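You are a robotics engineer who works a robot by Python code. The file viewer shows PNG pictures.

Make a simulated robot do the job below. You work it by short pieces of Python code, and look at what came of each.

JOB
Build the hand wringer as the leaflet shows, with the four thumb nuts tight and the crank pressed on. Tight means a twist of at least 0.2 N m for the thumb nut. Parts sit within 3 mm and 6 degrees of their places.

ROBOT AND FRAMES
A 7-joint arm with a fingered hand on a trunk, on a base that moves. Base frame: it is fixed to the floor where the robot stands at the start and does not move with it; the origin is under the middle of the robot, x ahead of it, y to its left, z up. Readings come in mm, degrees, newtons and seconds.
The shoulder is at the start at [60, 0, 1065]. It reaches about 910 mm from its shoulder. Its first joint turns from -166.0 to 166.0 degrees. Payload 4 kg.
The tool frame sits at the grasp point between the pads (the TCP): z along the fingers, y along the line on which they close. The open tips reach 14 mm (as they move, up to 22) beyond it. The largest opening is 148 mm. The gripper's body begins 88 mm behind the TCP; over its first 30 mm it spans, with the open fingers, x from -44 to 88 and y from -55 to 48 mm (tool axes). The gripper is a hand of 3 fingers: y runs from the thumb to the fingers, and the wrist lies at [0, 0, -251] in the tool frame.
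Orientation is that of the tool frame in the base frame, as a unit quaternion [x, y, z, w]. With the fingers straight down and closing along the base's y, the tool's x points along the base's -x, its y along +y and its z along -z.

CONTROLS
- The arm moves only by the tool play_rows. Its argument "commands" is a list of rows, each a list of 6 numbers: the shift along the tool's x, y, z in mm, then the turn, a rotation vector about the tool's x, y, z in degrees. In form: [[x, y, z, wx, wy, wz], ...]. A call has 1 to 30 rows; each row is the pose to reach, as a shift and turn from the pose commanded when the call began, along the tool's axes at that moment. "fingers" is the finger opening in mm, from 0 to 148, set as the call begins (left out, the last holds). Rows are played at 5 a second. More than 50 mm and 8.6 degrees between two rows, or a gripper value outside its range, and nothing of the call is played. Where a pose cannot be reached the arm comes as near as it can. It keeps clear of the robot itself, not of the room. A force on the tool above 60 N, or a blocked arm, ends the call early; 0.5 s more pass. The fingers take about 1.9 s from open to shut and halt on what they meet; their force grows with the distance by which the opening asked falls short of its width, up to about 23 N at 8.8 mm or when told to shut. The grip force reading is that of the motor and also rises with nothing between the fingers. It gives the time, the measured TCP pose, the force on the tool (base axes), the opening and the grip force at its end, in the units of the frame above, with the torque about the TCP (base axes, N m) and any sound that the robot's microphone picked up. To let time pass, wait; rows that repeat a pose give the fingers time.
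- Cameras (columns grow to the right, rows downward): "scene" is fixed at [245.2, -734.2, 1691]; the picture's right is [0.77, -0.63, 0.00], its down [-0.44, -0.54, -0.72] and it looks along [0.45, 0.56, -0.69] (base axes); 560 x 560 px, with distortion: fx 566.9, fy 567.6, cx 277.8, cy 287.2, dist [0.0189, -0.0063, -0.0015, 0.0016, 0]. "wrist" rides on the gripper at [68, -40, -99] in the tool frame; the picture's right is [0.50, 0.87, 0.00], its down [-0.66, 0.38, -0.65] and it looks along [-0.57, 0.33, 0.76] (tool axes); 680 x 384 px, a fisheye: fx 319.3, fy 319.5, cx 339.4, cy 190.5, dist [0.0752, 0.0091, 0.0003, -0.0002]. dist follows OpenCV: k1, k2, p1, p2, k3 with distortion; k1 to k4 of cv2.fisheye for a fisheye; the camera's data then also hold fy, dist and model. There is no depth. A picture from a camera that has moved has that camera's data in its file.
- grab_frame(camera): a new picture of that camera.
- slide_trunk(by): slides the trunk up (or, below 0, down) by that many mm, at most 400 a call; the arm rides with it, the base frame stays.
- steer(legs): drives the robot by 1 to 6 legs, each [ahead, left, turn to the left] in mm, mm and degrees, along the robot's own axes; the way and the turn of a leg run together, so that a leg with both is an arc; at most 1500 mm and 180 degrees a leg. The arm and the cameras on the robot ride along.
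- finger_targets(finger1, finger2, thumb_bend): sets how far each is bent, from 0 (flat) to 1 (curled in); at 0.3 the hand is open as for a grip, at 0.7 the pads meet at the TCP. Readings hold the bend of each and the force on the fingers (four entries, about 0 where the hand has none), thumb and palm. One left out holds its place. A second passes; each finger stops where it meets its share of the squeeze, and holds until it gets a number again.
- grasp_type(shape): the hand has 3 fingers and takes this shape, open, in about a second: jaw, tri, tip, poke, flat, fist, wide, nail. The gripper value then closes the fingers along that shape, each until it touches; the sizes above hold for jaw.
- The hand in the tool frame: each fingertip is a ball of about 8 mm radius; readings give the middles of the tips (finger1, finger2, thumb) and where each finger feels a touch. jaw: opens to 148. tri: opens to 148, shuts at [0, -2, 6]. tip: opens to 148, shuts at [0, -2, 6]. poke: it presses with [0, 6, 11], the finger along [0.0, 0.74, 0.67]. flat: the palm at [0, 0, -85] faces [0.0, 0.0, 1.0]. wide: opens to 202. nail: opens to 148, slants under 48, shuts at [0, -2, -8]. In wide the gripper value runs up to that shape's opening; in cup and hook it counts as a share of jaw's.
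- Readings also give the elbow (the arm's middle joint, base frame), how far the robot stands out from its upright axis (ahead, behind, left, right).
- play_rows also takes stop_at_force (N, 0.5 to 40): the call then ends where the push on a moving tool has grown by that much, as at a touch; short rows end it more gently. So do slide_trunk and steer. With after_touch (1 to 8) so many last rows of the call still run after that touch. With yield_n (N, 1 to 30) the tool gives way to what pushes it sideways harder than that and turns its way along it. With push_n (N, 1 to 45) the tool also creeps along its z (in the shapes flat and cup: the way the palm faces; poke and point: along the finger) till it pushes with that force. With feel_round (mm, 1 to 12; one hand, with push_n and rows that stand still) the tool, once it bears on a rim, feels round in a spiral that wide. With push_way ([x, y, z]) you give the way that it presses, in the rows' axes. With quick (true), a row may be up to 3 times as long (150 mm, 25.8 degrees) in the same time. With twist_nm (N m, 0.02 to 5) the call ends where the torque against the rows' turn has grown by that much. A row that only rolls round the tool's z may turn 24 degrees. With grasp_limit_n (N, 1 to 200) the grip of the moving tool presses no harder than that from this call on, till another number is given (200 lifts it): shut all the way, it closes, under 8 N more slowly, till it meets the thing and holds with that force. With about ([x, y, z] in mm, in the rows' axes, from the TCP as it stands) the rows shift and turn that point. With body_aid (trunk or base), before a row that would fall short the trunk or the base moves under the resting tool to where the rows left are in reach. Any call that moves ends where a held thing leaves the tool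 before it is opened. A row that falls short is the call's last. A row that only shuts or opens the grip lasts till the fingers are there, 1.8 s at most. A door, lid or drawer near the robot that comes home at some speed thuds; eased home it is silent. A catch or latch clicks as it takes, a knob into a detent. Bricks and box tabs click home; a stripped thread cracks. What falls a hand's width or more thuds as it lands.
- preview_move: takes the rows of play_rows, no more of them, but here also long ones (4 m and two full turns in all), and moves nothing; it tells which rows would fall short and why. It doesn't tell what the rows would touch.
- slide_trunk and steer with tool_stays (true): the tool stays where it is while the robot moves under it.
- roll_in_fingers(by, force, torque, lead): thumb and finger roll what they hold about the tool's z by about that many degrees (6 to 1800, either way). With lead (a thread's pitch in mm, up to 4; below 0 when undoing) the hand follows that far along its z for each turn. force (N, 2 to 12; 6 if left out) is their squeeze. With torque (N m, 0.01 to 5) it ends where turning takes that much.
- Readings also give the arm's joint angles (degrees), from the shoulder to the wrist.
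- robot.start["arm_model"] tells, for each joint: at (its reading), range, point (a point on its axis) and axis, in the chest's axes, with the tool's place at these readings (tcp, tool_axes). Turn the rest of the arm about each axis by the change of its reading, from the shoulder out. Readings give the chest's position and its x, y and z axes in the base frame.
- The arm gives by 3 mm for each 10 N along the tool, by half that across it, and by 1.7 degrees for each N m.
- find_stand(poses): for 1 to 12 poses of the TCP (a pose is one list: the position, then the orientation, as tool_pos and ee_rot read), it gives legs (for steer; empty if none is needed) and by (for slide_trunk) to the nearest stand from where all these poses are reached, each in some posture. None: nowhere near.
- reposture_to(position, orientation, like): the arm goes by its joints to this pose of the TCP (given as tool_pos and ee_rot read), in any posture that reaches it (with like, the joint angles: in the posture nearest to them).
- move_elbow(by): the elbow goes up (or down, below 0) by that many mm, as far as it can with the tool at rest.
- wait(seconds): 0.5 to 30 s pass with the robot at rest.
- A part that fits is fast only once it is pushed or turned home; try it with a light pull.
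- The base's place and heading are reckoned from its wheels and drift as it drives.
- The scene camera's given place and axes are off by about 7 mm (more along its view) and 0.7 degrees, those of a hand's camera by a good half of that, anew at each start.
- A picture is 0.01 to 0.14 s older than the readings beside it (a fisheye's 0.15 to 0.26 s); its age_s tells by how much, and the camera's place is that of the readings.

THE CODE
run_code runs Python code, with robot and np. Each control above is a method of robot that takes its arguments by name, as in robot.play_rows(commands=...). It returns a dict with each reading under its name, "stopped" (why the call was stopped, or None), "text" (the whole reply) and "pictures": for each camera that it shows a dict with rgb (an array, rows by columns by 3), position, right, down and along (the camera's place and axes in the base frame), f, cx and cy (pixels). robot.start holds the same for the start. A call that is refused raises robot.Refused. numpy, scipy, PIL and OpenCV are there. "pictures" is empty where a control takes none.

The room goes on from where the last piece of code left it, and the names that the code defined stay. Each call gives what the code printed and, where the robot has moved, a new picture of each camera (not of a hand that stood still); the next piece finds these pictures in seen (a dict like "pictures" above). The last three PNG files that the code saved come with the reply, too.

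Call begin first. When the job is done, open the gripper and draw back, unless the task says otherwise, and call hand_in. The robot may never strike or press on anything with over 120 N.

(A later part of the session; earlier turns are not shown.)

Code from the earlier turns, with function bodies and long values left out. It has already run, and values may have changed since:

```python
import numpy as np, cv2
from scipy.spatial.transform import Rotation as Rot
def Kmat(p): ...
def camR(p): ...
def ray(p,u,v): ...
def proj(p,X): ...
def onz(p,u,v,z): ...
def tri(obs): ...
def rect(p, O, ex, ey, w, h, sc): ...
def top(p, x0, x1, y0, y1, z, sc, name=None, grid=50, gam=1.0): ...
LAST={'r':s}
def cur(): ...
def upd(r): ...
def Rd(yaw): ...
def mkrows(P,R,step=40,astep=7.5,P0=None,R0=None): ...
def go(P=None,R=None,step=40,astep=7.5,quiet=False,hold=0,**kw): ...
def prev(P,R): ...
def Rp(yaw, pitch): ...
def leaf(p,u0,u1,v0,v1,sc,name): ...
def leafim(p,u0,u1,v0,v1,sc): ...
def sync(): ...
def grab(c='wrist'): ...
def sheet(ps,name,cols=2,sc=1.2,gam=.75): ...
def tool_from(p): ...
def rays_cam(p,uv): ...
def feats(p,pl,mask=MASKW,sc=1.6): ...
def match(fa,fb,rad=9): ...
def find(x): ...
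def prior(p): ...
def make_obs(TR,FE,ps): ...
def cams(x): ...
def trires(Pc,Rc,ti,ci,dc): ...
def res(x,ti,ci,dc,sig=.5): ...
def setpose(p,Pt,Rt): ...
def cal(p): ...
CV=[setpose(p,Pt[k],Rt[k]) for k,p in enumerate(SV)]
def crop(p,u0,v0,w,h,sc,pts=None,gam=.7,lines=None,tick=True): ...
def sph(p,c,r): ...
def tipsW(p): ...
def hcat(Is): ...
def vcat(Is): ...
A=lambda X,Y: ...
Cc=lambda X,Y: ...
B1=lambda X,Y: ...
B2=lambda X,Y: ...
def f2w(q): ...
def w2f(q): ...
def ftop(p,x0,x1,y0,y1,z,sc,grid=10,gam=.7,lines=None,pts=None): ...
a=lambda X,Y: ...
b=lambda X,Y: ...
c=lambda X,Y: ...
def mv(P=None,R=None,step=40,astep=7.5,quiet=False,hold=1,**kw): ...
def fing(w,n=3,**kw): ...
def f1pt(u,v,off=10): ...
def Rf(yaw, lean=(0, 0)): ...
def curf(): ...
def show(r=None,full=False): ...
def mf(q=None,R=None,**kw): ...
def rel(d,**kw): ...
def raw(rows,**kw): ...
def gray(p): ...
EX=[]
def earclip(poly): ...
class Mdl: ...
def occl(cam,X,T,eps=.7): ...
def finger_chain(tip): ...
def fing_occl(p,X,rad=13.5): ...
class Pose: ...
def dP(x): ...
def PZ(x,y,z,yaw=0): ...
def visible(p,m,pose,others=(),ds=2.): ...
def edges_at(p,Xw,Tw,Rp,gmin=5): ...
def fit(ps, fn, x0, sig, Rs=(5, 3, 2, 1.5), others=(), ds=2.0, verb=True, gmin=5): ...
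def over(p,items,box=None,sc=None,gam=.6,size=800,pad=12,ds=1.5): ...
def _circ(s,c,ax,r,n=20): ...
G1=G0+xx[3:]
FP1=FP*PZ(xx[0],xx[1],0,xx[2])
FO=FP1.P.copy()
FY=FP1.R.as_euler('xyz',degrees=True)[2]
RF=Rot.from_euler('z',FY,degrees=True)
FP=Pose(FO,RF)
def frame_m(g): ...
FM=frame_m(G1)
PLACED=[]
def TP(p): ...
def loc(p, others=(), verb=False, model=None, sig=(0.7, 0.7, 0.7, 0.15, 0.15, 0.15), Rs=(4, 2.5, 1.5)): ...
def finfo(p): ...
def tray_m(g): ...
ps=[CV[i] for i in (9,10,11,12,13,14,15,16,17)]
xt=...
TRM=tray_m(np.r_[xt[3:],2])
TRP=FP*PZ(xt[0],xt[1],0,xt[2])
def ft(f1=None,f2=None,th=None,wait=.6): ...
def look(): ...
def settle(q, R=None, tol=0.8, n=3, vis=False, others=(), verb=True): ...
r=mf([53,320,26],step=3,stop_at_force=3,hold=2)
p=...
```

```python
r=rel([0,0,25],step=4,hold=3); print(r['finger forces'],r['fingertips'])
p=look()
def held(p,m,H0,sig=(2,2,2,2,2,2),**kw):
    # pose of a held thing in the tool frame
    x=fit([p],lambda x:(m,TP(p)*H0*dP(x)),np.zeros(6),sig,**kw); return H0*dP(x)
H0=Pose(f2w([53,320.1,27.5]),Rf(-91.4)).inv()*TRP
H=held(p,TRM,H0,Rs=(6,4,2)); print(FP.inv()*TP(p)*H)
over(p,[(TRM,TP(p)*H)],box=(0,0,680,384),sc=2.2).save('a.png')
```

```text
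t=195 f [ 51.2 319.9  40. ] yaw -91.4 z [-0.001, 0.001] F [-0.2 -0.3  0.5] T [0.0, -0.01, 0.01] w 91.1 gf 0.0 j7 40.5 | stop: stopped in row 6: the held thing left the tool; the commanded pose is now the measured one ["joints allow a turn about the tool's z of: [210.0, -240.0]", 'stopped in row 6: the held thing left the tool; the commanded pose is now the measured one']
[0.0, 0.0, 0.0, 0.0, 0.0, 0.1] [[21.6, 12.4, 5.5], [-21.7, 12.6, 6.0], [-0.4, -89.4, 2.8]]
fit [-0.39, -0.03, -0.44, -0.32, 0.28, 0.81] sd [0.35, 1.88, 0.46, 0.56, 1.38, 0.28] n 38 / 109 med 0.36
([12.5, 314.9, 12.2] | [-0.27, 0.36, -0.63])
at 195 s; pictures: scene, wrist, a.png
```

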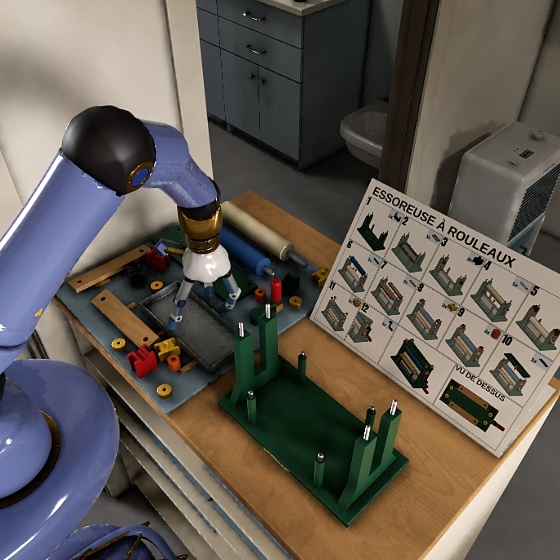

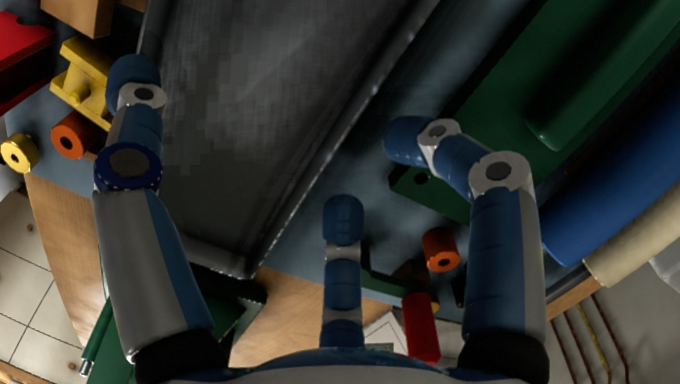

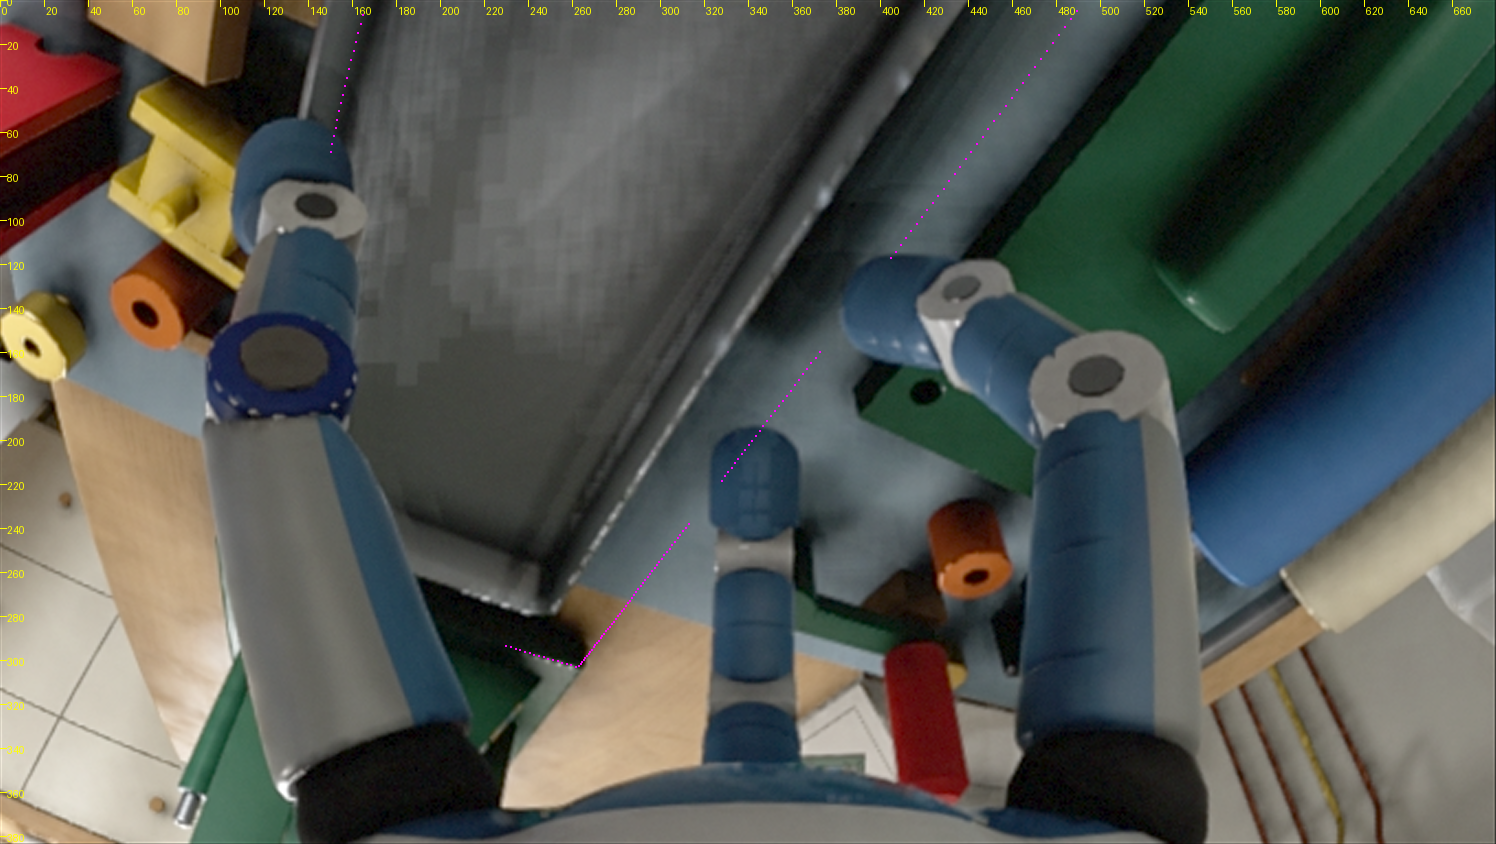

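```python
ft(.5,.5,.18,wait=.6)
rel([0,0,60],step=15,hold=2)
p1=look()
mf([20,330,110],Rf(-91.4),hold=2); p2=look()
g=xt[3:].copy()
x=fit([p1,p2],lambda x:(TRM,FP*PZ(x[0],x[1],0,x[2])),[9,314,-1.4],[6,4,2],Rs=(12,8,5,3,2))
TRP=FP*PZ(x[0],x[1],0,x[2])
vcat([over(p,[(TRM,TRP)],box=(0,0,680,384),sc=2) for p in (p1,p2)]).save('a.png')
```

```text
tips [[39.1, 21.3, 6.0], [-40.0, 21.7, 5.9], [-0.1, -99.8, -2.1]] ff [0.1, 0.1, 0.0, 0.0, 0.0, 0.0] None 
t=198 f [ 50.6 323.3  99.2] yaw -91.4 z [-0.001, 0.001] F [ 0.2 -0.2 -0.5] T [0.0, 0.02, -0.01] w 113.1 gf 0.0 j7 36.4   ['mean force: [-0.03, 0.03, 0.59]', "joints allow a turn about the tool's z of: [210.0, -240.0]"]
t=199 f [ 21.4 326.5 110.1] yaw -91.4 z [-0.001, 0.001] F [-0.1  0.5  0. ] T [0.0, 0.01, 0.0] w 113.1 gf 0.0 j7 37.2   ['mean force: [-0.91, -0.31, -0.04]', "joints allow a turn about the tool's z of: [210.0, -240.0]"]
fit [0.39, 314.49, -1.27] sd [0.04, 0.12, 0.04] n 439 / 441 med 0.60
at 199 s; pictures: scene, wrist, a.png
```

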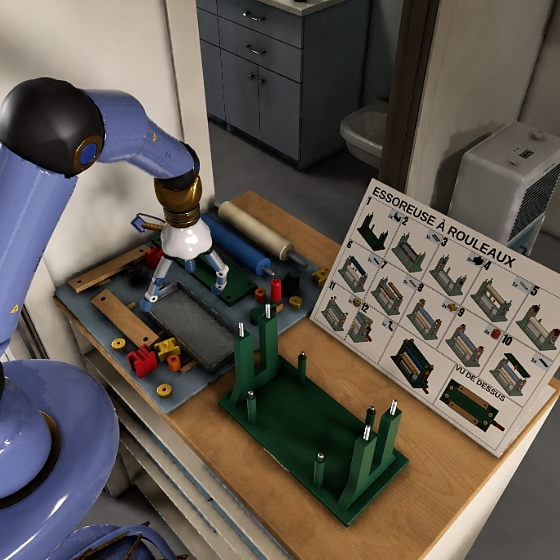

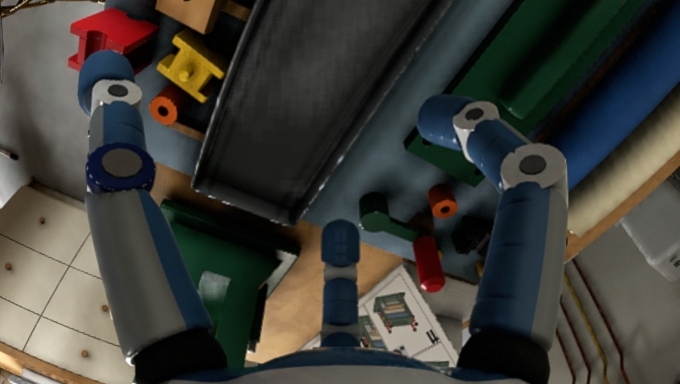

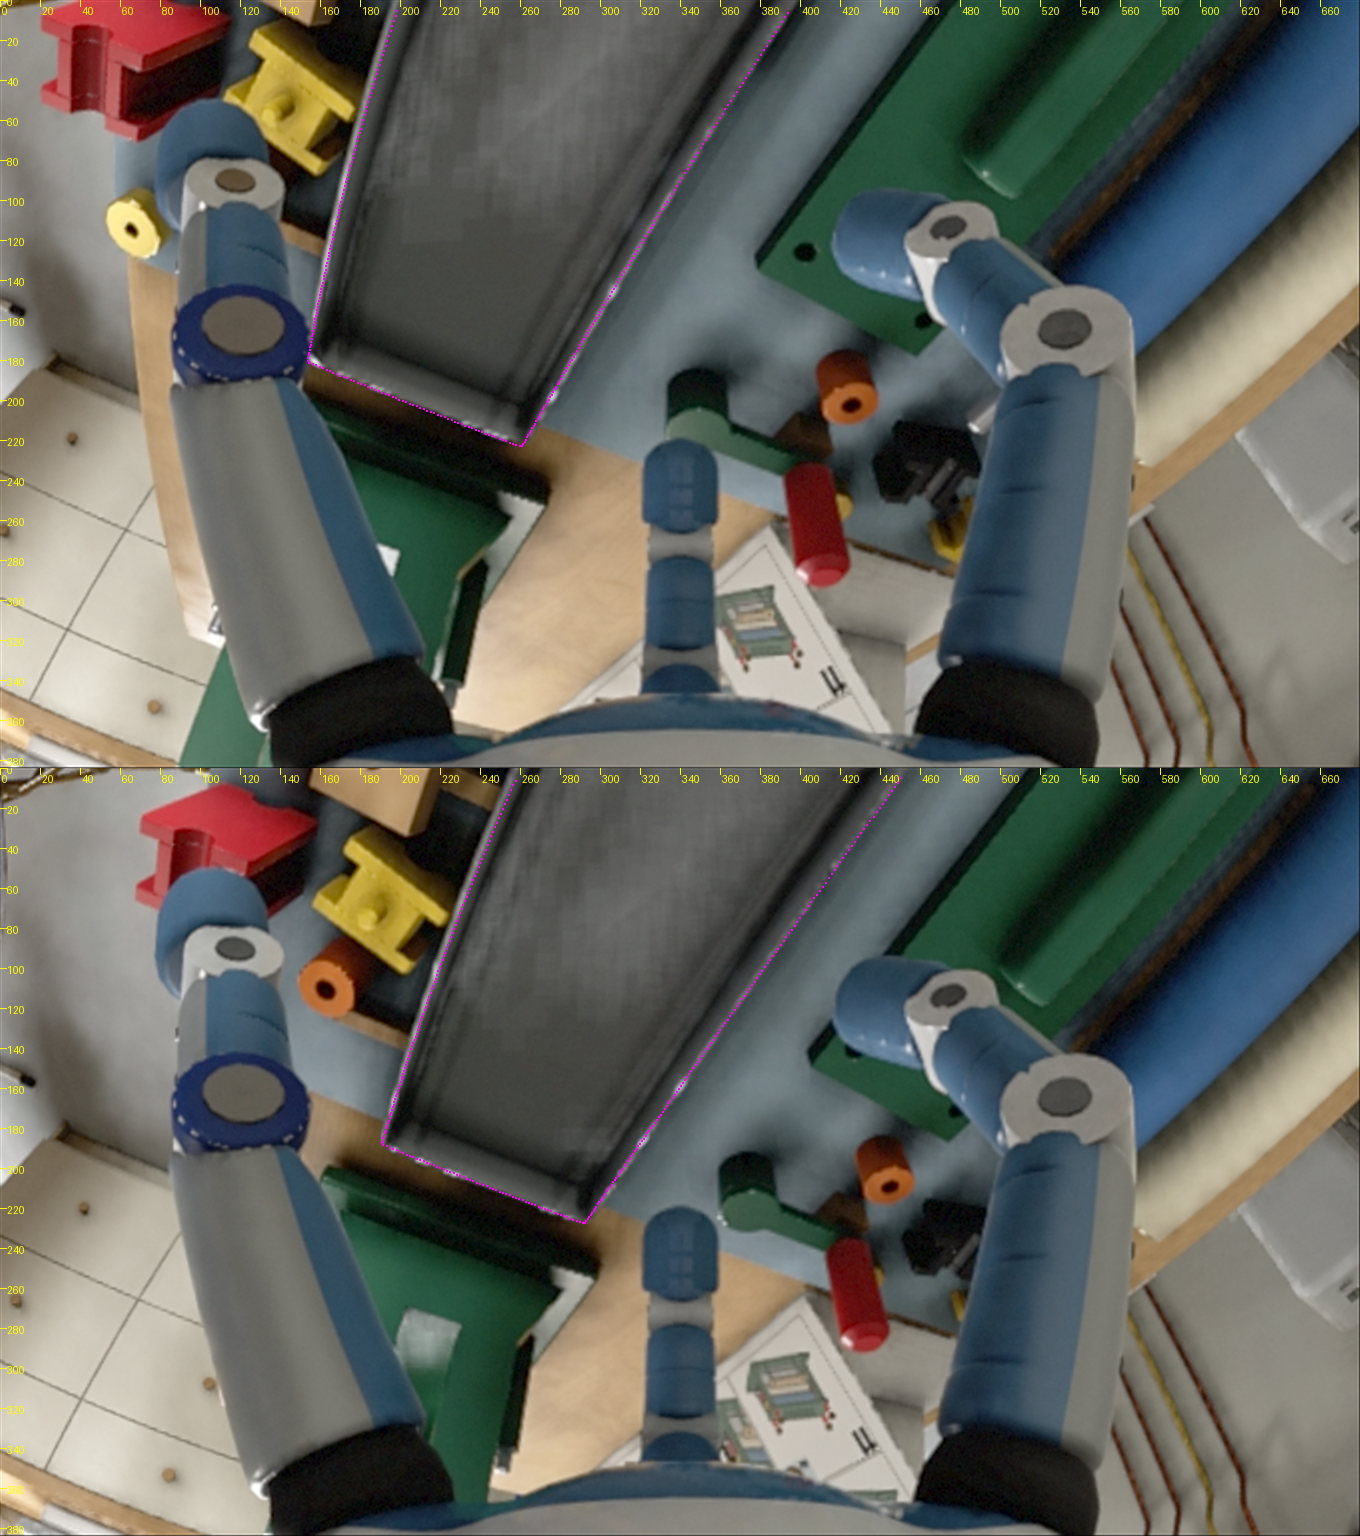

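```python
def block_m(g,kind):
    bw,fw,gi,go_,z0,z1=g[:6]; m=Mdl(); nr=6.3
    def prof(w):
        b=[(-w,z0),(w,z0)]; t=[(w,z1),(-w,z1)]
        arc=lambda zc,sg,ts:[(nr*np.cos(a),zc+sg*nr*np.sin(a)) for a in ts]
        if kind in('red','yellow'): b=[b[0]]+arc(z0,1,np.linspace(np.pi,0,5))+[b[1]]
        if kind in('red','black'): t=[t[0]]+arc(z1,-1,np.linspace(0,np.pi,5))+[t[1]]
        return b+t
    m.prism(prof(bw),1,-gi,gi,edges=False)
    for s_ in(-1,1):
        m.prism(prof(fw),1,s_*gi,s_*go_,edges=False); P=prof(fw)
        for i in range(len(P)): q=P[(i+1)%len(P)]; m.E.append([[P[i][0],s_*go_,P[i][1]],[q[0],s_*go_,q[1]]])
        for t in(-1,1):
            for z in(z0,z1): m.E+=[[[t*fw,s_*gi,z],[t*fw,s_*go_,z]],[[t*fw,s_*gi,z],[t*bw,s_*gi,z]]]
            m.E.append([[t*fw,s_*gi,z0],[t*fw,s_*gi,z1]])
    for t in(-1,1):
        for z in(z0,z1): m.E.append([[t*bw,-gi,z],[t*bw,gi,z]])
        if kind in('red','black'): m.E.append([[t*nr,-go_,z1],[t*nr,go_,z1]])
    if kind=='yellow': m.cyl((0,0),2,z1,z1+8,3.5,ends=())
    return m
old=[CV[i] for i in (9,10,13,15,17)]
xy=fit(old,lambda x:(block_m(x[3:],'yellow'),FP*PZ(x[0],x[1],0,x[2])),[-69.6,299.6,-17,13,21,8.5,14,7,25],[2,2,5,2,2,1,1,2,3],Rs=(4,3,2,1.5),ds=1.5)
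YM=block_m(xy[3:],'yellow'); YP=FP*PZ(xy[0],xy[1],0,xy[2])
xr=fit(old,lambda x:(block_m(x[3:],'red'),FP*PZ(x[0],x[1],0,x[2])),[-124,298,0,13,21,8.5,14,7,48],[4,3,5,2,2,1,1,2,4],Rs=(8,5,3,2,1.5),ds=1.5)
RM=block_m(xr[3:],'red'); RP=FP*PZ(xr[0],xr[1],0,xr[2])
vcat([hcat([over(p,[(m,po)],size=400) for p in (CV[9],CV[13],CV[15],CV[17])]) for m,po in((YM,YP),(RM,RP))]+[hcat([over(p,[(m,po)],size=400) for p in (p1,p2) for m,po in((YM,YP),(RM,RP))])]).save('a.png')
```

```text
fit [-70.55, 299.39, -16.23, 12.39, 19.5, 8.35, 14.32, 10.45, 29.18] sd [0.07, 0.04, 0.15, 0.09, 0.09, 0.07, 0.05, 0.33, 0.16] n 938 / 1046 med 0.34
fit [-124.16, 297.9, -0.49, 12.01, 20.61, 8.35, 13.41, 9.25, 53.6] sd [0.06, 0.04, 0.11, 0.11, 0.07, 0.06, 0.04, 0.34, 0.11] n 1520 / 1696 med 0.34
at 199 s; pictures: a.png
```

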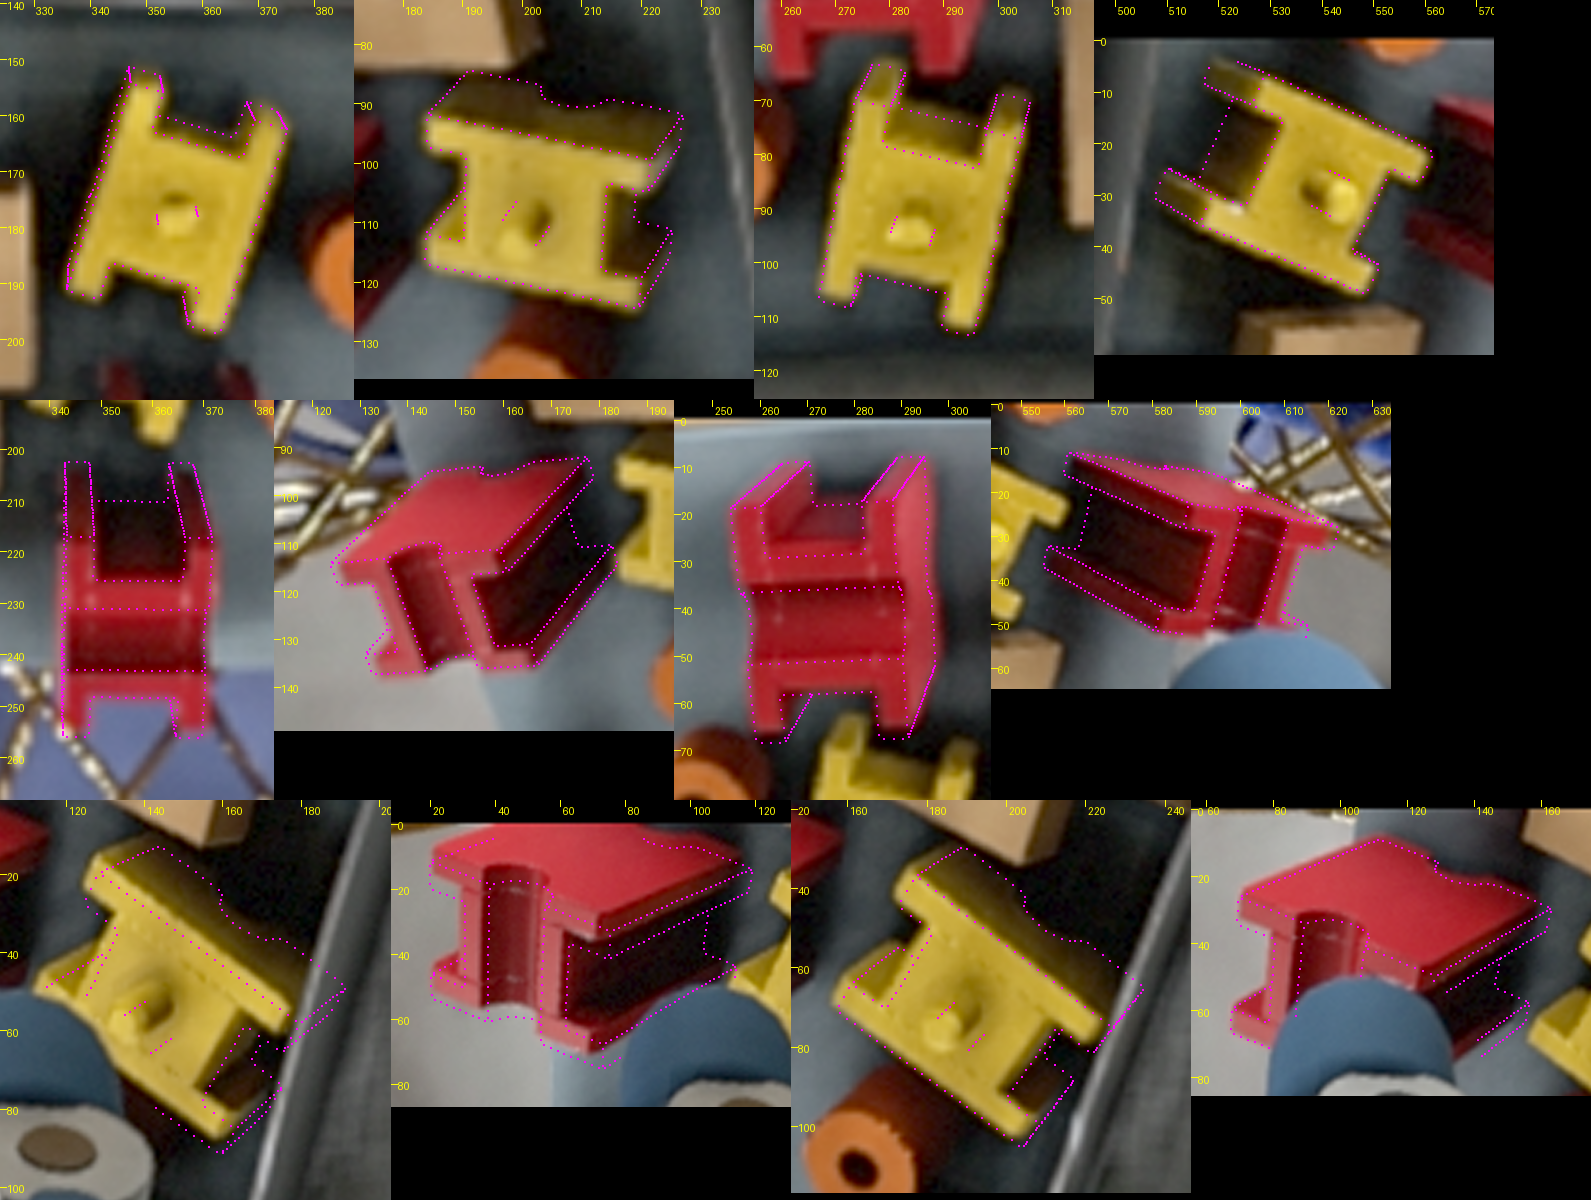

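```python
ft(.3,.3,.9,wait=2.5)
mf([-11,314.5,60],Rf(-91.3),hold=2,step=20)
p=settle([-11,314.5,50],Rf(-91.3)); print([w2f(t) for t in tipsW(p)])
r=mf([-11,314.5,30],step=2,stop_at_force=2.5,hold=1)
if not r['stopped']:
    r=mf([12.5,314.2,30],step=1.5,stop_at_force=8,hold=2); print(r['finger forces'])
    p=look(); 
    x=fit([p],lambda x:(TRM,FP*PZ(x[0],x[1],0,x[2])),[16,314,-1.4],[6,4,2],Rs=(12,8,5,3,2))
    over(p,[(TRM,FP*PZ(x[0],x[1],0,x[2]))],box=(0,0,680,384),sc=2).save('a.png')
```

```text
tips [[71.1, 39.8, 6.7], [-71.1, 40.9, 6.0], [-0.3, 21.3, -29.1]] ff [0.1, 0.0, 0.0, 0.1, 0.0, 0.0] None 
t=205 f [-12.1 316.4  61.2] yaw -91.4 z [-0.001, 0.001] F [ 0.9  0.  -0.5] T [-0.01, 0.02, -0.01] w 66.0 gf 0.0 j7 42.2   ['mean force: [0.16, 0.18, -0.25]', "joints allow a turn about the tool's z of: [210.0, -240.0]"]
settle 3 err [-0.6 -0.2  0.3] [0.14, 0.05, 0.08]
[array([ 30.9, 384.9,  43.1]), array([ 29. , 242.7,  43.9]), array([ 12.4, 313.6,  79.7])]
t=212 f [-11.5 313.2  29.9] yaw -91.2 z [0.001, -0.001] F [-0.9 -0.2  0.5] T [-0.02, -0.01, -0.02] w 66.1 gf 0.0 j7 44.9   ["joints allow a turn about the tool's z of: [210.0, -240.0]"]
t=217 f [ 13.  314.6  29.3] yaw -91.2 z [0.001, -0.001] F [0.6 0.5 0. ] T [0.04, 0.01, 0.03] w 66.9 gf 0.1 j7 43.0   ['mean force: [-0.1, -0.07, 0.14]', "joints allow a turn about the tool's z of: [210.0, -240.0]"]
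[0.0, 0.0, 0.0, 0.0, 0.0, 0.0]
fit [17.61, 313.65, -2.98] sd [0.04, 0.12, 0.04] n 249 / 276 med 0.71
at 217 s; pictures: scene, wrist, a.png
```

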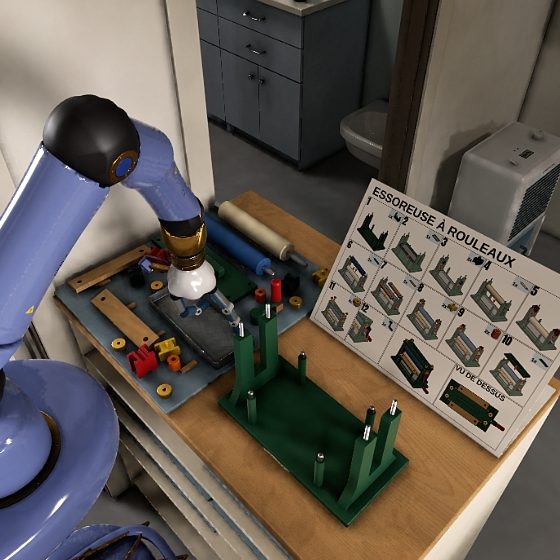

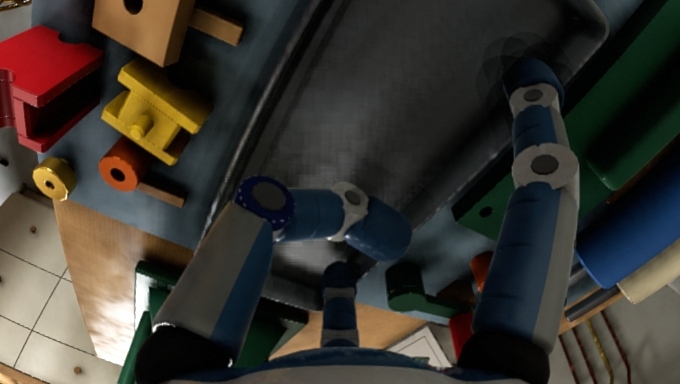

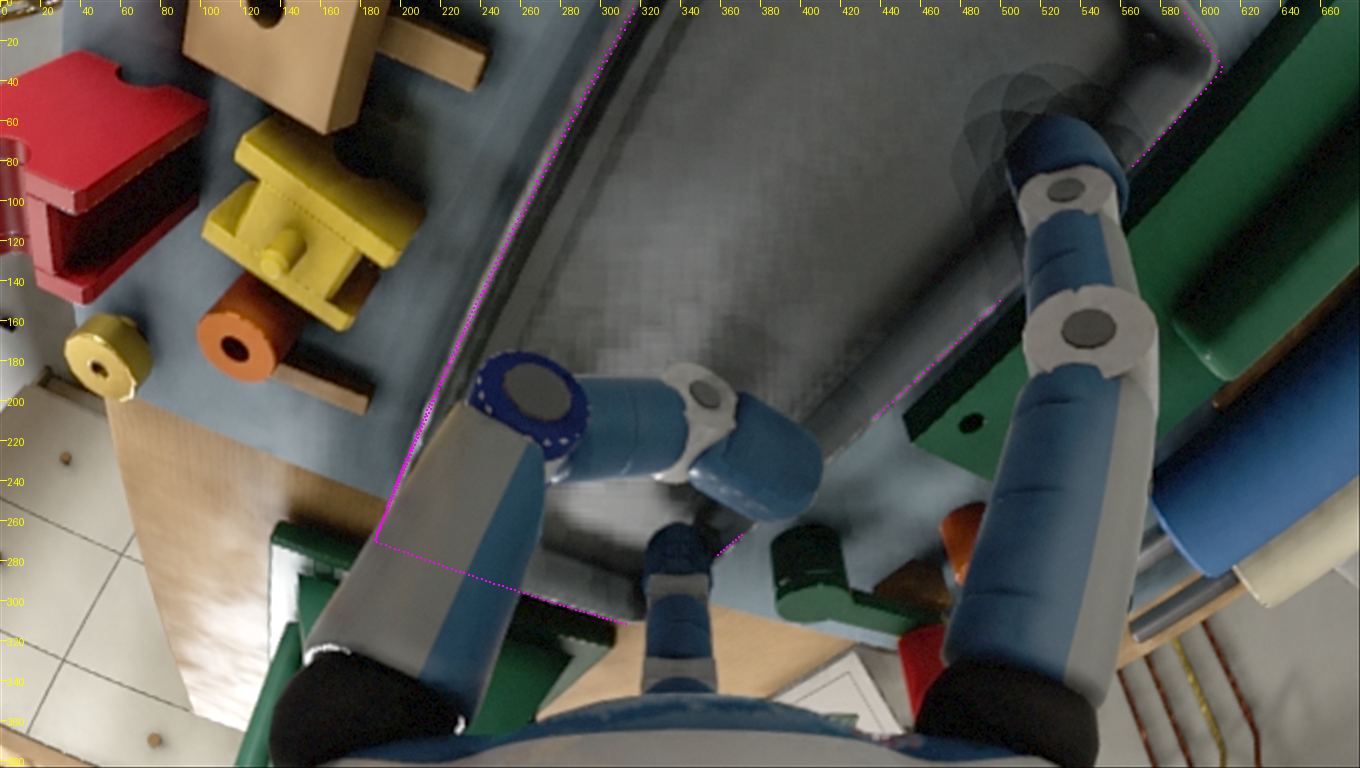

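```python
rel([-5,0,0],step=2,quiet=True); rel([0,0,70],step=15,quiet=True)
ft(.5,.5,.2,wait=2.5)
mf([30,350,110],Rf(-91.4),hold=3,quiet=True); p1=look()
mf([54,321,75],Rf(-91.4),hold=3,quiet=True); p2=look()
x=fit([p1,p2],lambda x:(TRM,FP*PZ(x[0],x[1],0,x[2])),[17,314,-2.4],[6,4,2],Rs=(8,5,3,2))
TRP=FP*PZ(x[0],x[1],0,x[2])
vcat([over(p,[(TRM,TRP),(YM,YP)],box=(0,0,680,384),sc=2) for p in (p1,p2)]).save('a.png')
```

```text
tips [[39.7, 22.7, 5.7], [-39.3, 22.6, 6.0], [-0.6, -96.1, -1.4]] ff [0.1, 0.0, 0.0, 0.0, 0.0, 0.1] None 
fit [17.59, 313.97, -2.89] sd [0.04, 0.13, 0.04] n 452 / 467 med 0.61
at 225 s; pictures: scene, wrist, a.png
```

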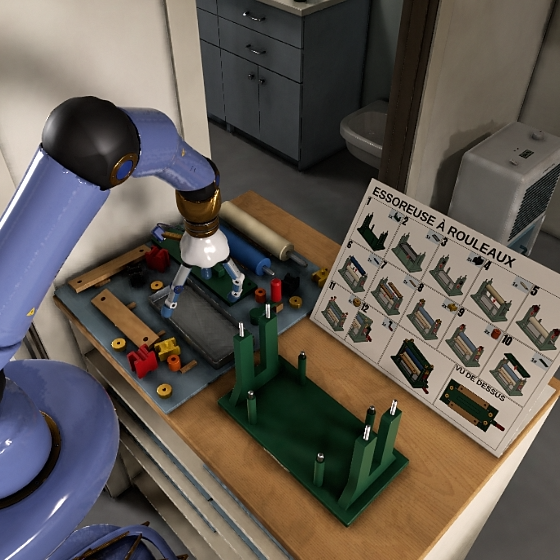

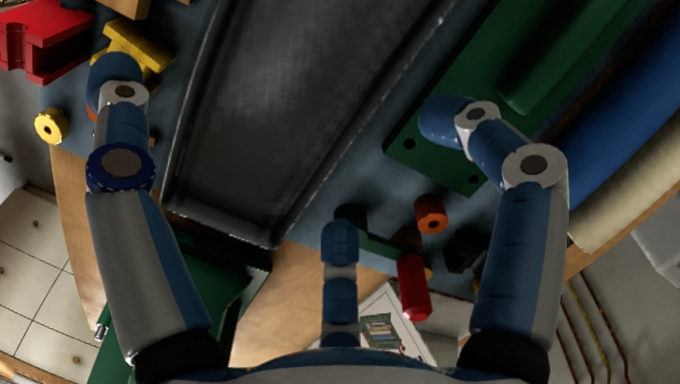

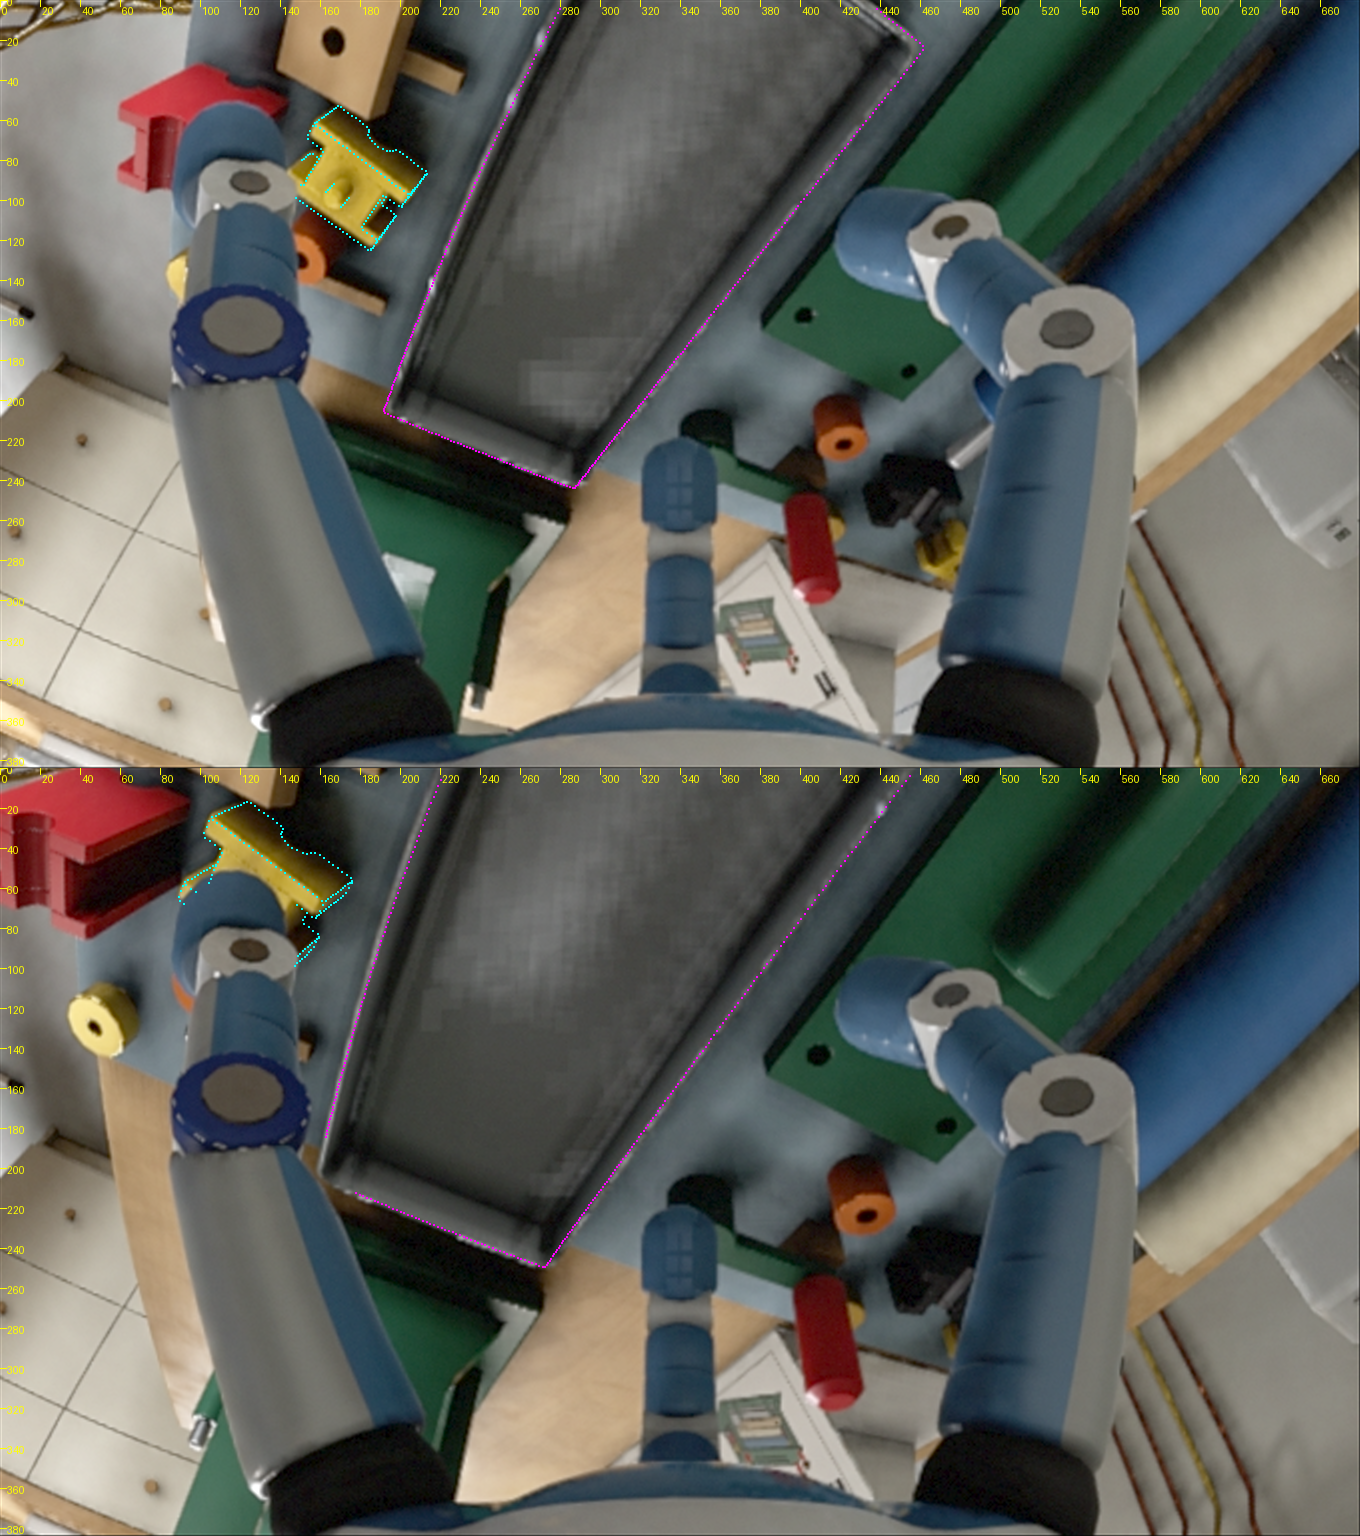

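```python
def tp(): return TP(look())
q=w2f(TRP([36.5,3,0])); Rg=Rf(-92.9,(3,0))
mf([q[0],q[1],50],Rg,step=10,hold=2,quiet=True); p=settle([q[0],q[1],48],Rg)
r=mf([q[0],q[1],17],step=1.5,stop_at_force=2,hold=0); print(r['finger forces'],r.get('touch'))
p=look(); print([w2f(t) for t in tipsW(p)])
```

```text
settle 0 err [-0.5 -0.3 -0.1] [0.08, 0.1, -0.0]
t=231 f [ 54.2 317.   23.4] yaw -93.0 z [0.051, -0.0] F [ 0.3  1.4 -0.2] T [-0.02, 0.02, -0.01] w 112.6 gf 0.1 j7 44.8 | stop: stopped in row 20: the force on the tool changed by as much as was asked; the commanded pose now lies on the row's line, as far along as the tool got ['touch: [-, -, [-0.1, -82.0, -11.8]]', "joints allow a turn about the tool's z of: [210.0, -240.0]", "stopped in row 20: the force on the tool changed by as much as was asked; the commanded pose now lies on the row's line, as far along as the tool got"]
[0.1, 0.0, 0.1, 0.1, 0.3, 0.0] [None, None, [-0.1, -82.0, -11.8]]
[array([ 78.9, 355.7,  18.3]), array([ 75.1, 277.3,  19. ]), array([-44.3, 322.3,  20. ])]
at 231 s; pictures: scene, wrist
```

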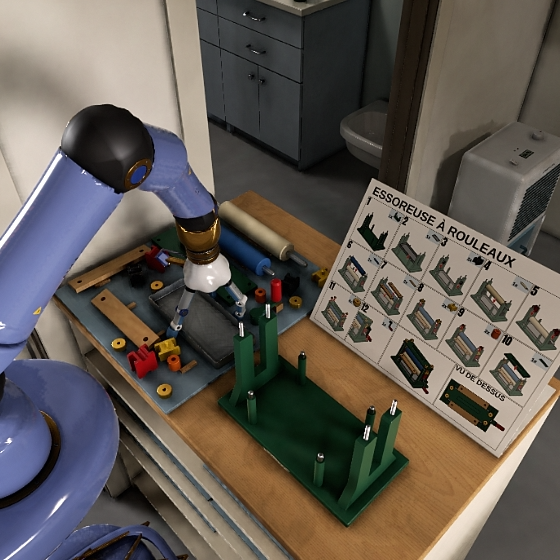

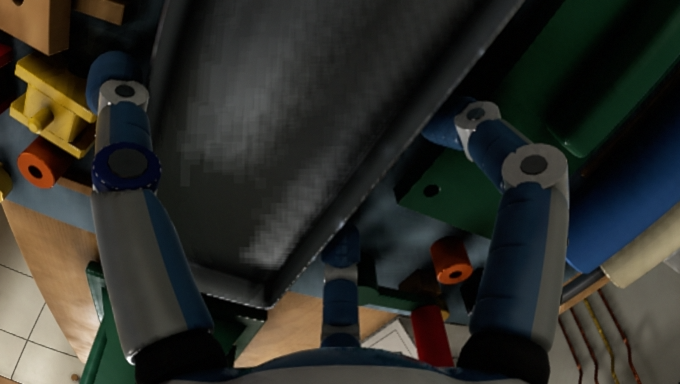

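```python
rel([0,0,1.5],step=1,quiet=True)
ft(.55,.55,.29,wait=1); show()
pg=look()
r=rel([0,0,10],step=1.5,hold=4); print(r['finger forces'],r['fingertips'],r.get('touch'))
```

```text
tips [[30.6, 17.2, 6.0], [-30.3, 18.6, 6.7], [-0.4, -96.1, 0.2]] ff [8.9, 9.4, 0.1, 0.0, 16.2, 0.0] [[29.7, 12.1, 5.9], [-30.1, 11.8, 6.3], [0.0, -83.3, -9.2]] 
t=235 f [ 54.9 315.6  24.3] yaw -93.0 z [0.048, -0.0] F [2.  1.4 2.8] T [-0.05, 0.2, 0.02] w 102.3 gf 17.6 j7 44.2   ['mean force: [1.98, 0.18, 3.48]', 'touch: [[29.7, 12.1, 5.9], [-30.1, 11.8, 6.3], [0.0, -83.3, -9.2]]']
t=237 f [ 55.  315.5  35.1] yaw -93.1 z [0.047, -0.002] F [1.2 0.6 1.6] T [0.01, 0.22, -0.01] w 97.6 gf 11.9 j7 43.4   ['mean force: [1.09, 0.03, 1.32]', 'touch: [[28.9, 7.9, 6.0], [-30.1, 7.8, 6.0], [0.7, -88.8, 0.9]]', "joints allow a turn about the tool's z of: [210.0, -240.0]"]
[6.4, 6.7, 0.0, 0.0, 11.2, 0.0] [[28.6, 14.3, 6.4], [-29.8, 14.0, 5.7], [0.0, -95.1, 1.1]] [[28.9, 7.9, 6.0], [-30.1, 7.8, 6.0], [0.7, -88.8, 0.9]]
at 237 s; pictures: scene, wrist
```

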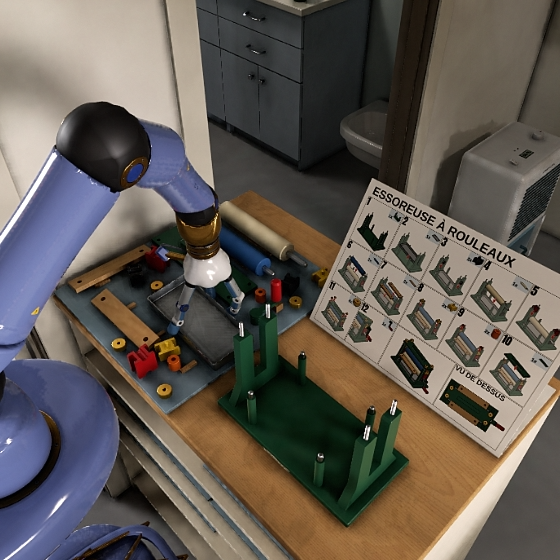

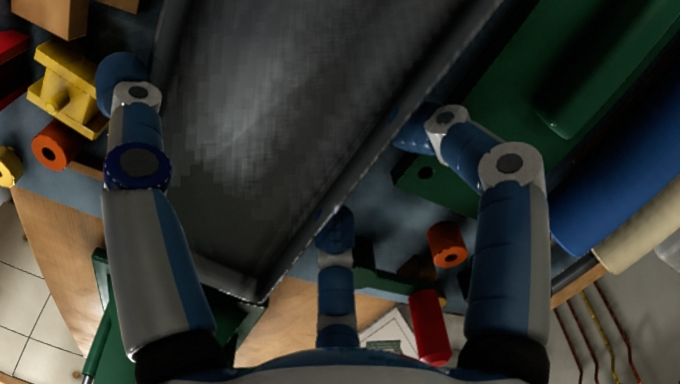

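```python
r=rel([0,0,-7],step=1,hold=2); print(r['finger forces'],r.get('touch'))
ft(th=.24,wait=.4); ft(.5,.5,.18,wait=.8)
rel([0,0,70],step=10,quiet=True)
ft(.36,.36,.45,wait=1.5)
mf([17,283,110],Rf(-3),hold=3); p1=look()
mf([17,283,70],Rf(-3),hold=3,quiet=True); p2=look()
x=fit([p1,p2],lambda x:(TRM,FP*PZ(x[0],x[1],0,x[2])),[17,314,-2.9],[6,4,2],Rs=(12,8,5,3,2))
TRP=FP*PZ(x[0],x[1],0,x[2])
vcat([over(p,[(TRM,TRP),(YM,YP)],box=(0,0,680,384),sc=2) for p in (p1,p2)]).save('a.png')
```

```text
t=239 f [ 54.3 316.7  31. ] yaw -92.8 z [0.024, 0.003] F [ 2.7 -1.5 11.6] T [-0.06, 1.02, 0.08] w 97.7 gf 14.5 j7 42.4   ['mean force: [2.98, -1.53, 10.65]', 'touch: [[29.2, 7.2, 6.3], [-30.3, 8.0, 5.7], [0.1, -87.6, -1.2]]', "joints allow a turn about the tool's z of: [210.0, -240.0]"]
[6.3, 6.8, 0.0, 0.0, 15.7, 0.1] [[29.2, 7.2, 6.3], [-30.3, 8.0, 5.7], [0.1, -87.6, -1.2]]
Traceback (most recent call last):
  File "code41", line 3, in <module>
    ft(th=.24,wait=.4); ft(.5,.5,.18,wait=.8)
    ~~^^^^^^^^^^^^^^^^
  File "code32", line 5, in ft
    if wait: r=upd(robot.wait(seconds=wait))
                   ~~~~~~~~~~^^^^^^^^^^^^^^
Refused: 0.4 is not a number from 0.5 to 30
at 241 s; pictures: scene, wrist
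```

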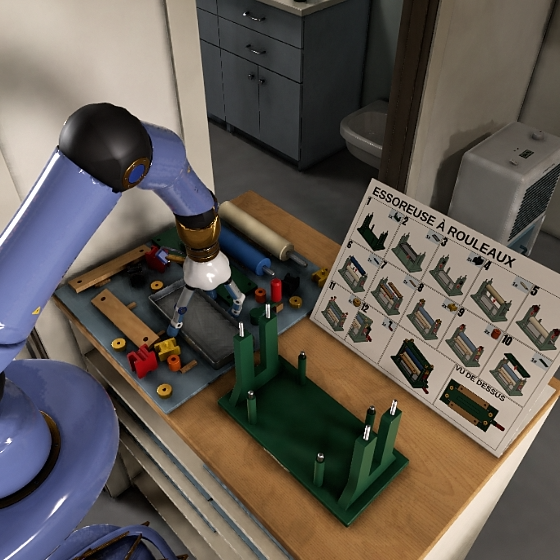

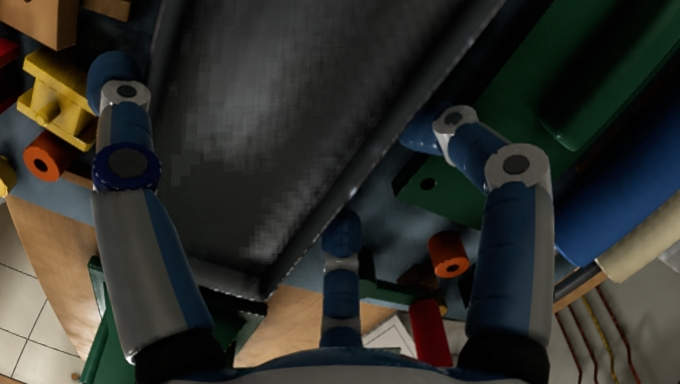

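```python
ft(.5,.5,.18,wait=.8)
rel([0,0,70],step=10,quiet=True)
ft(.36,.36,.45,wait=1.5)
mf([17,283,110],Rf(-3),hold=3); p1=look()
mf([17,283,70],Rf(-3),hold=3,quiet=True); p2=look()
x=fit([p1,p2],lambda x:(TRM,FP*PZ(x[0],x[1],0,x[2])),[17,314,-2.9],[6,4,2],Rs=(12,8,5,3,2))
TRP=FP*PZ(x[0],x[1],0,x[2])
vcat([over(p,[(TRM,TRP),(YM,YP)],box=(0,0,680,384),sc=2) for p in (p1,p2)]).save('a.png')
```

```text
tips [[39.3, 21.0, 6.3], [-39.4, 23.0, 6.4], [0.2, -100.2, -2.0]] ff [0.0, 0.1, 0.1, 0.0, 0.0, 0.0] None 
tips [[62.2, 34.5, 6.1], [-60.6, 34.7, 5.6], [0.1, -53.4, 6.2]] ff [0.0, 0.0, 0.0, 0.0, 0.0, 0.0] None 
t=250 f [ 17.3 281.6 110.8] yaw -2.7 z [0.002, -0.0] F [ 0.1  0.3 -0.5] T [0.04, 0.01, 0.0] w 92.9 gf 0.0 j7 -43.1   ['mean force: [0.14, -0.37, 0.14]', "joints allow a turn about the tool's z of: [300.0, -150.0]"]
fit [19.09, 312.74, -3.59] sd [0.04, 0.09, 0.05] n 432 / 461 med 0.62
at 252 s; pictures: scene, wrist, a.png
```

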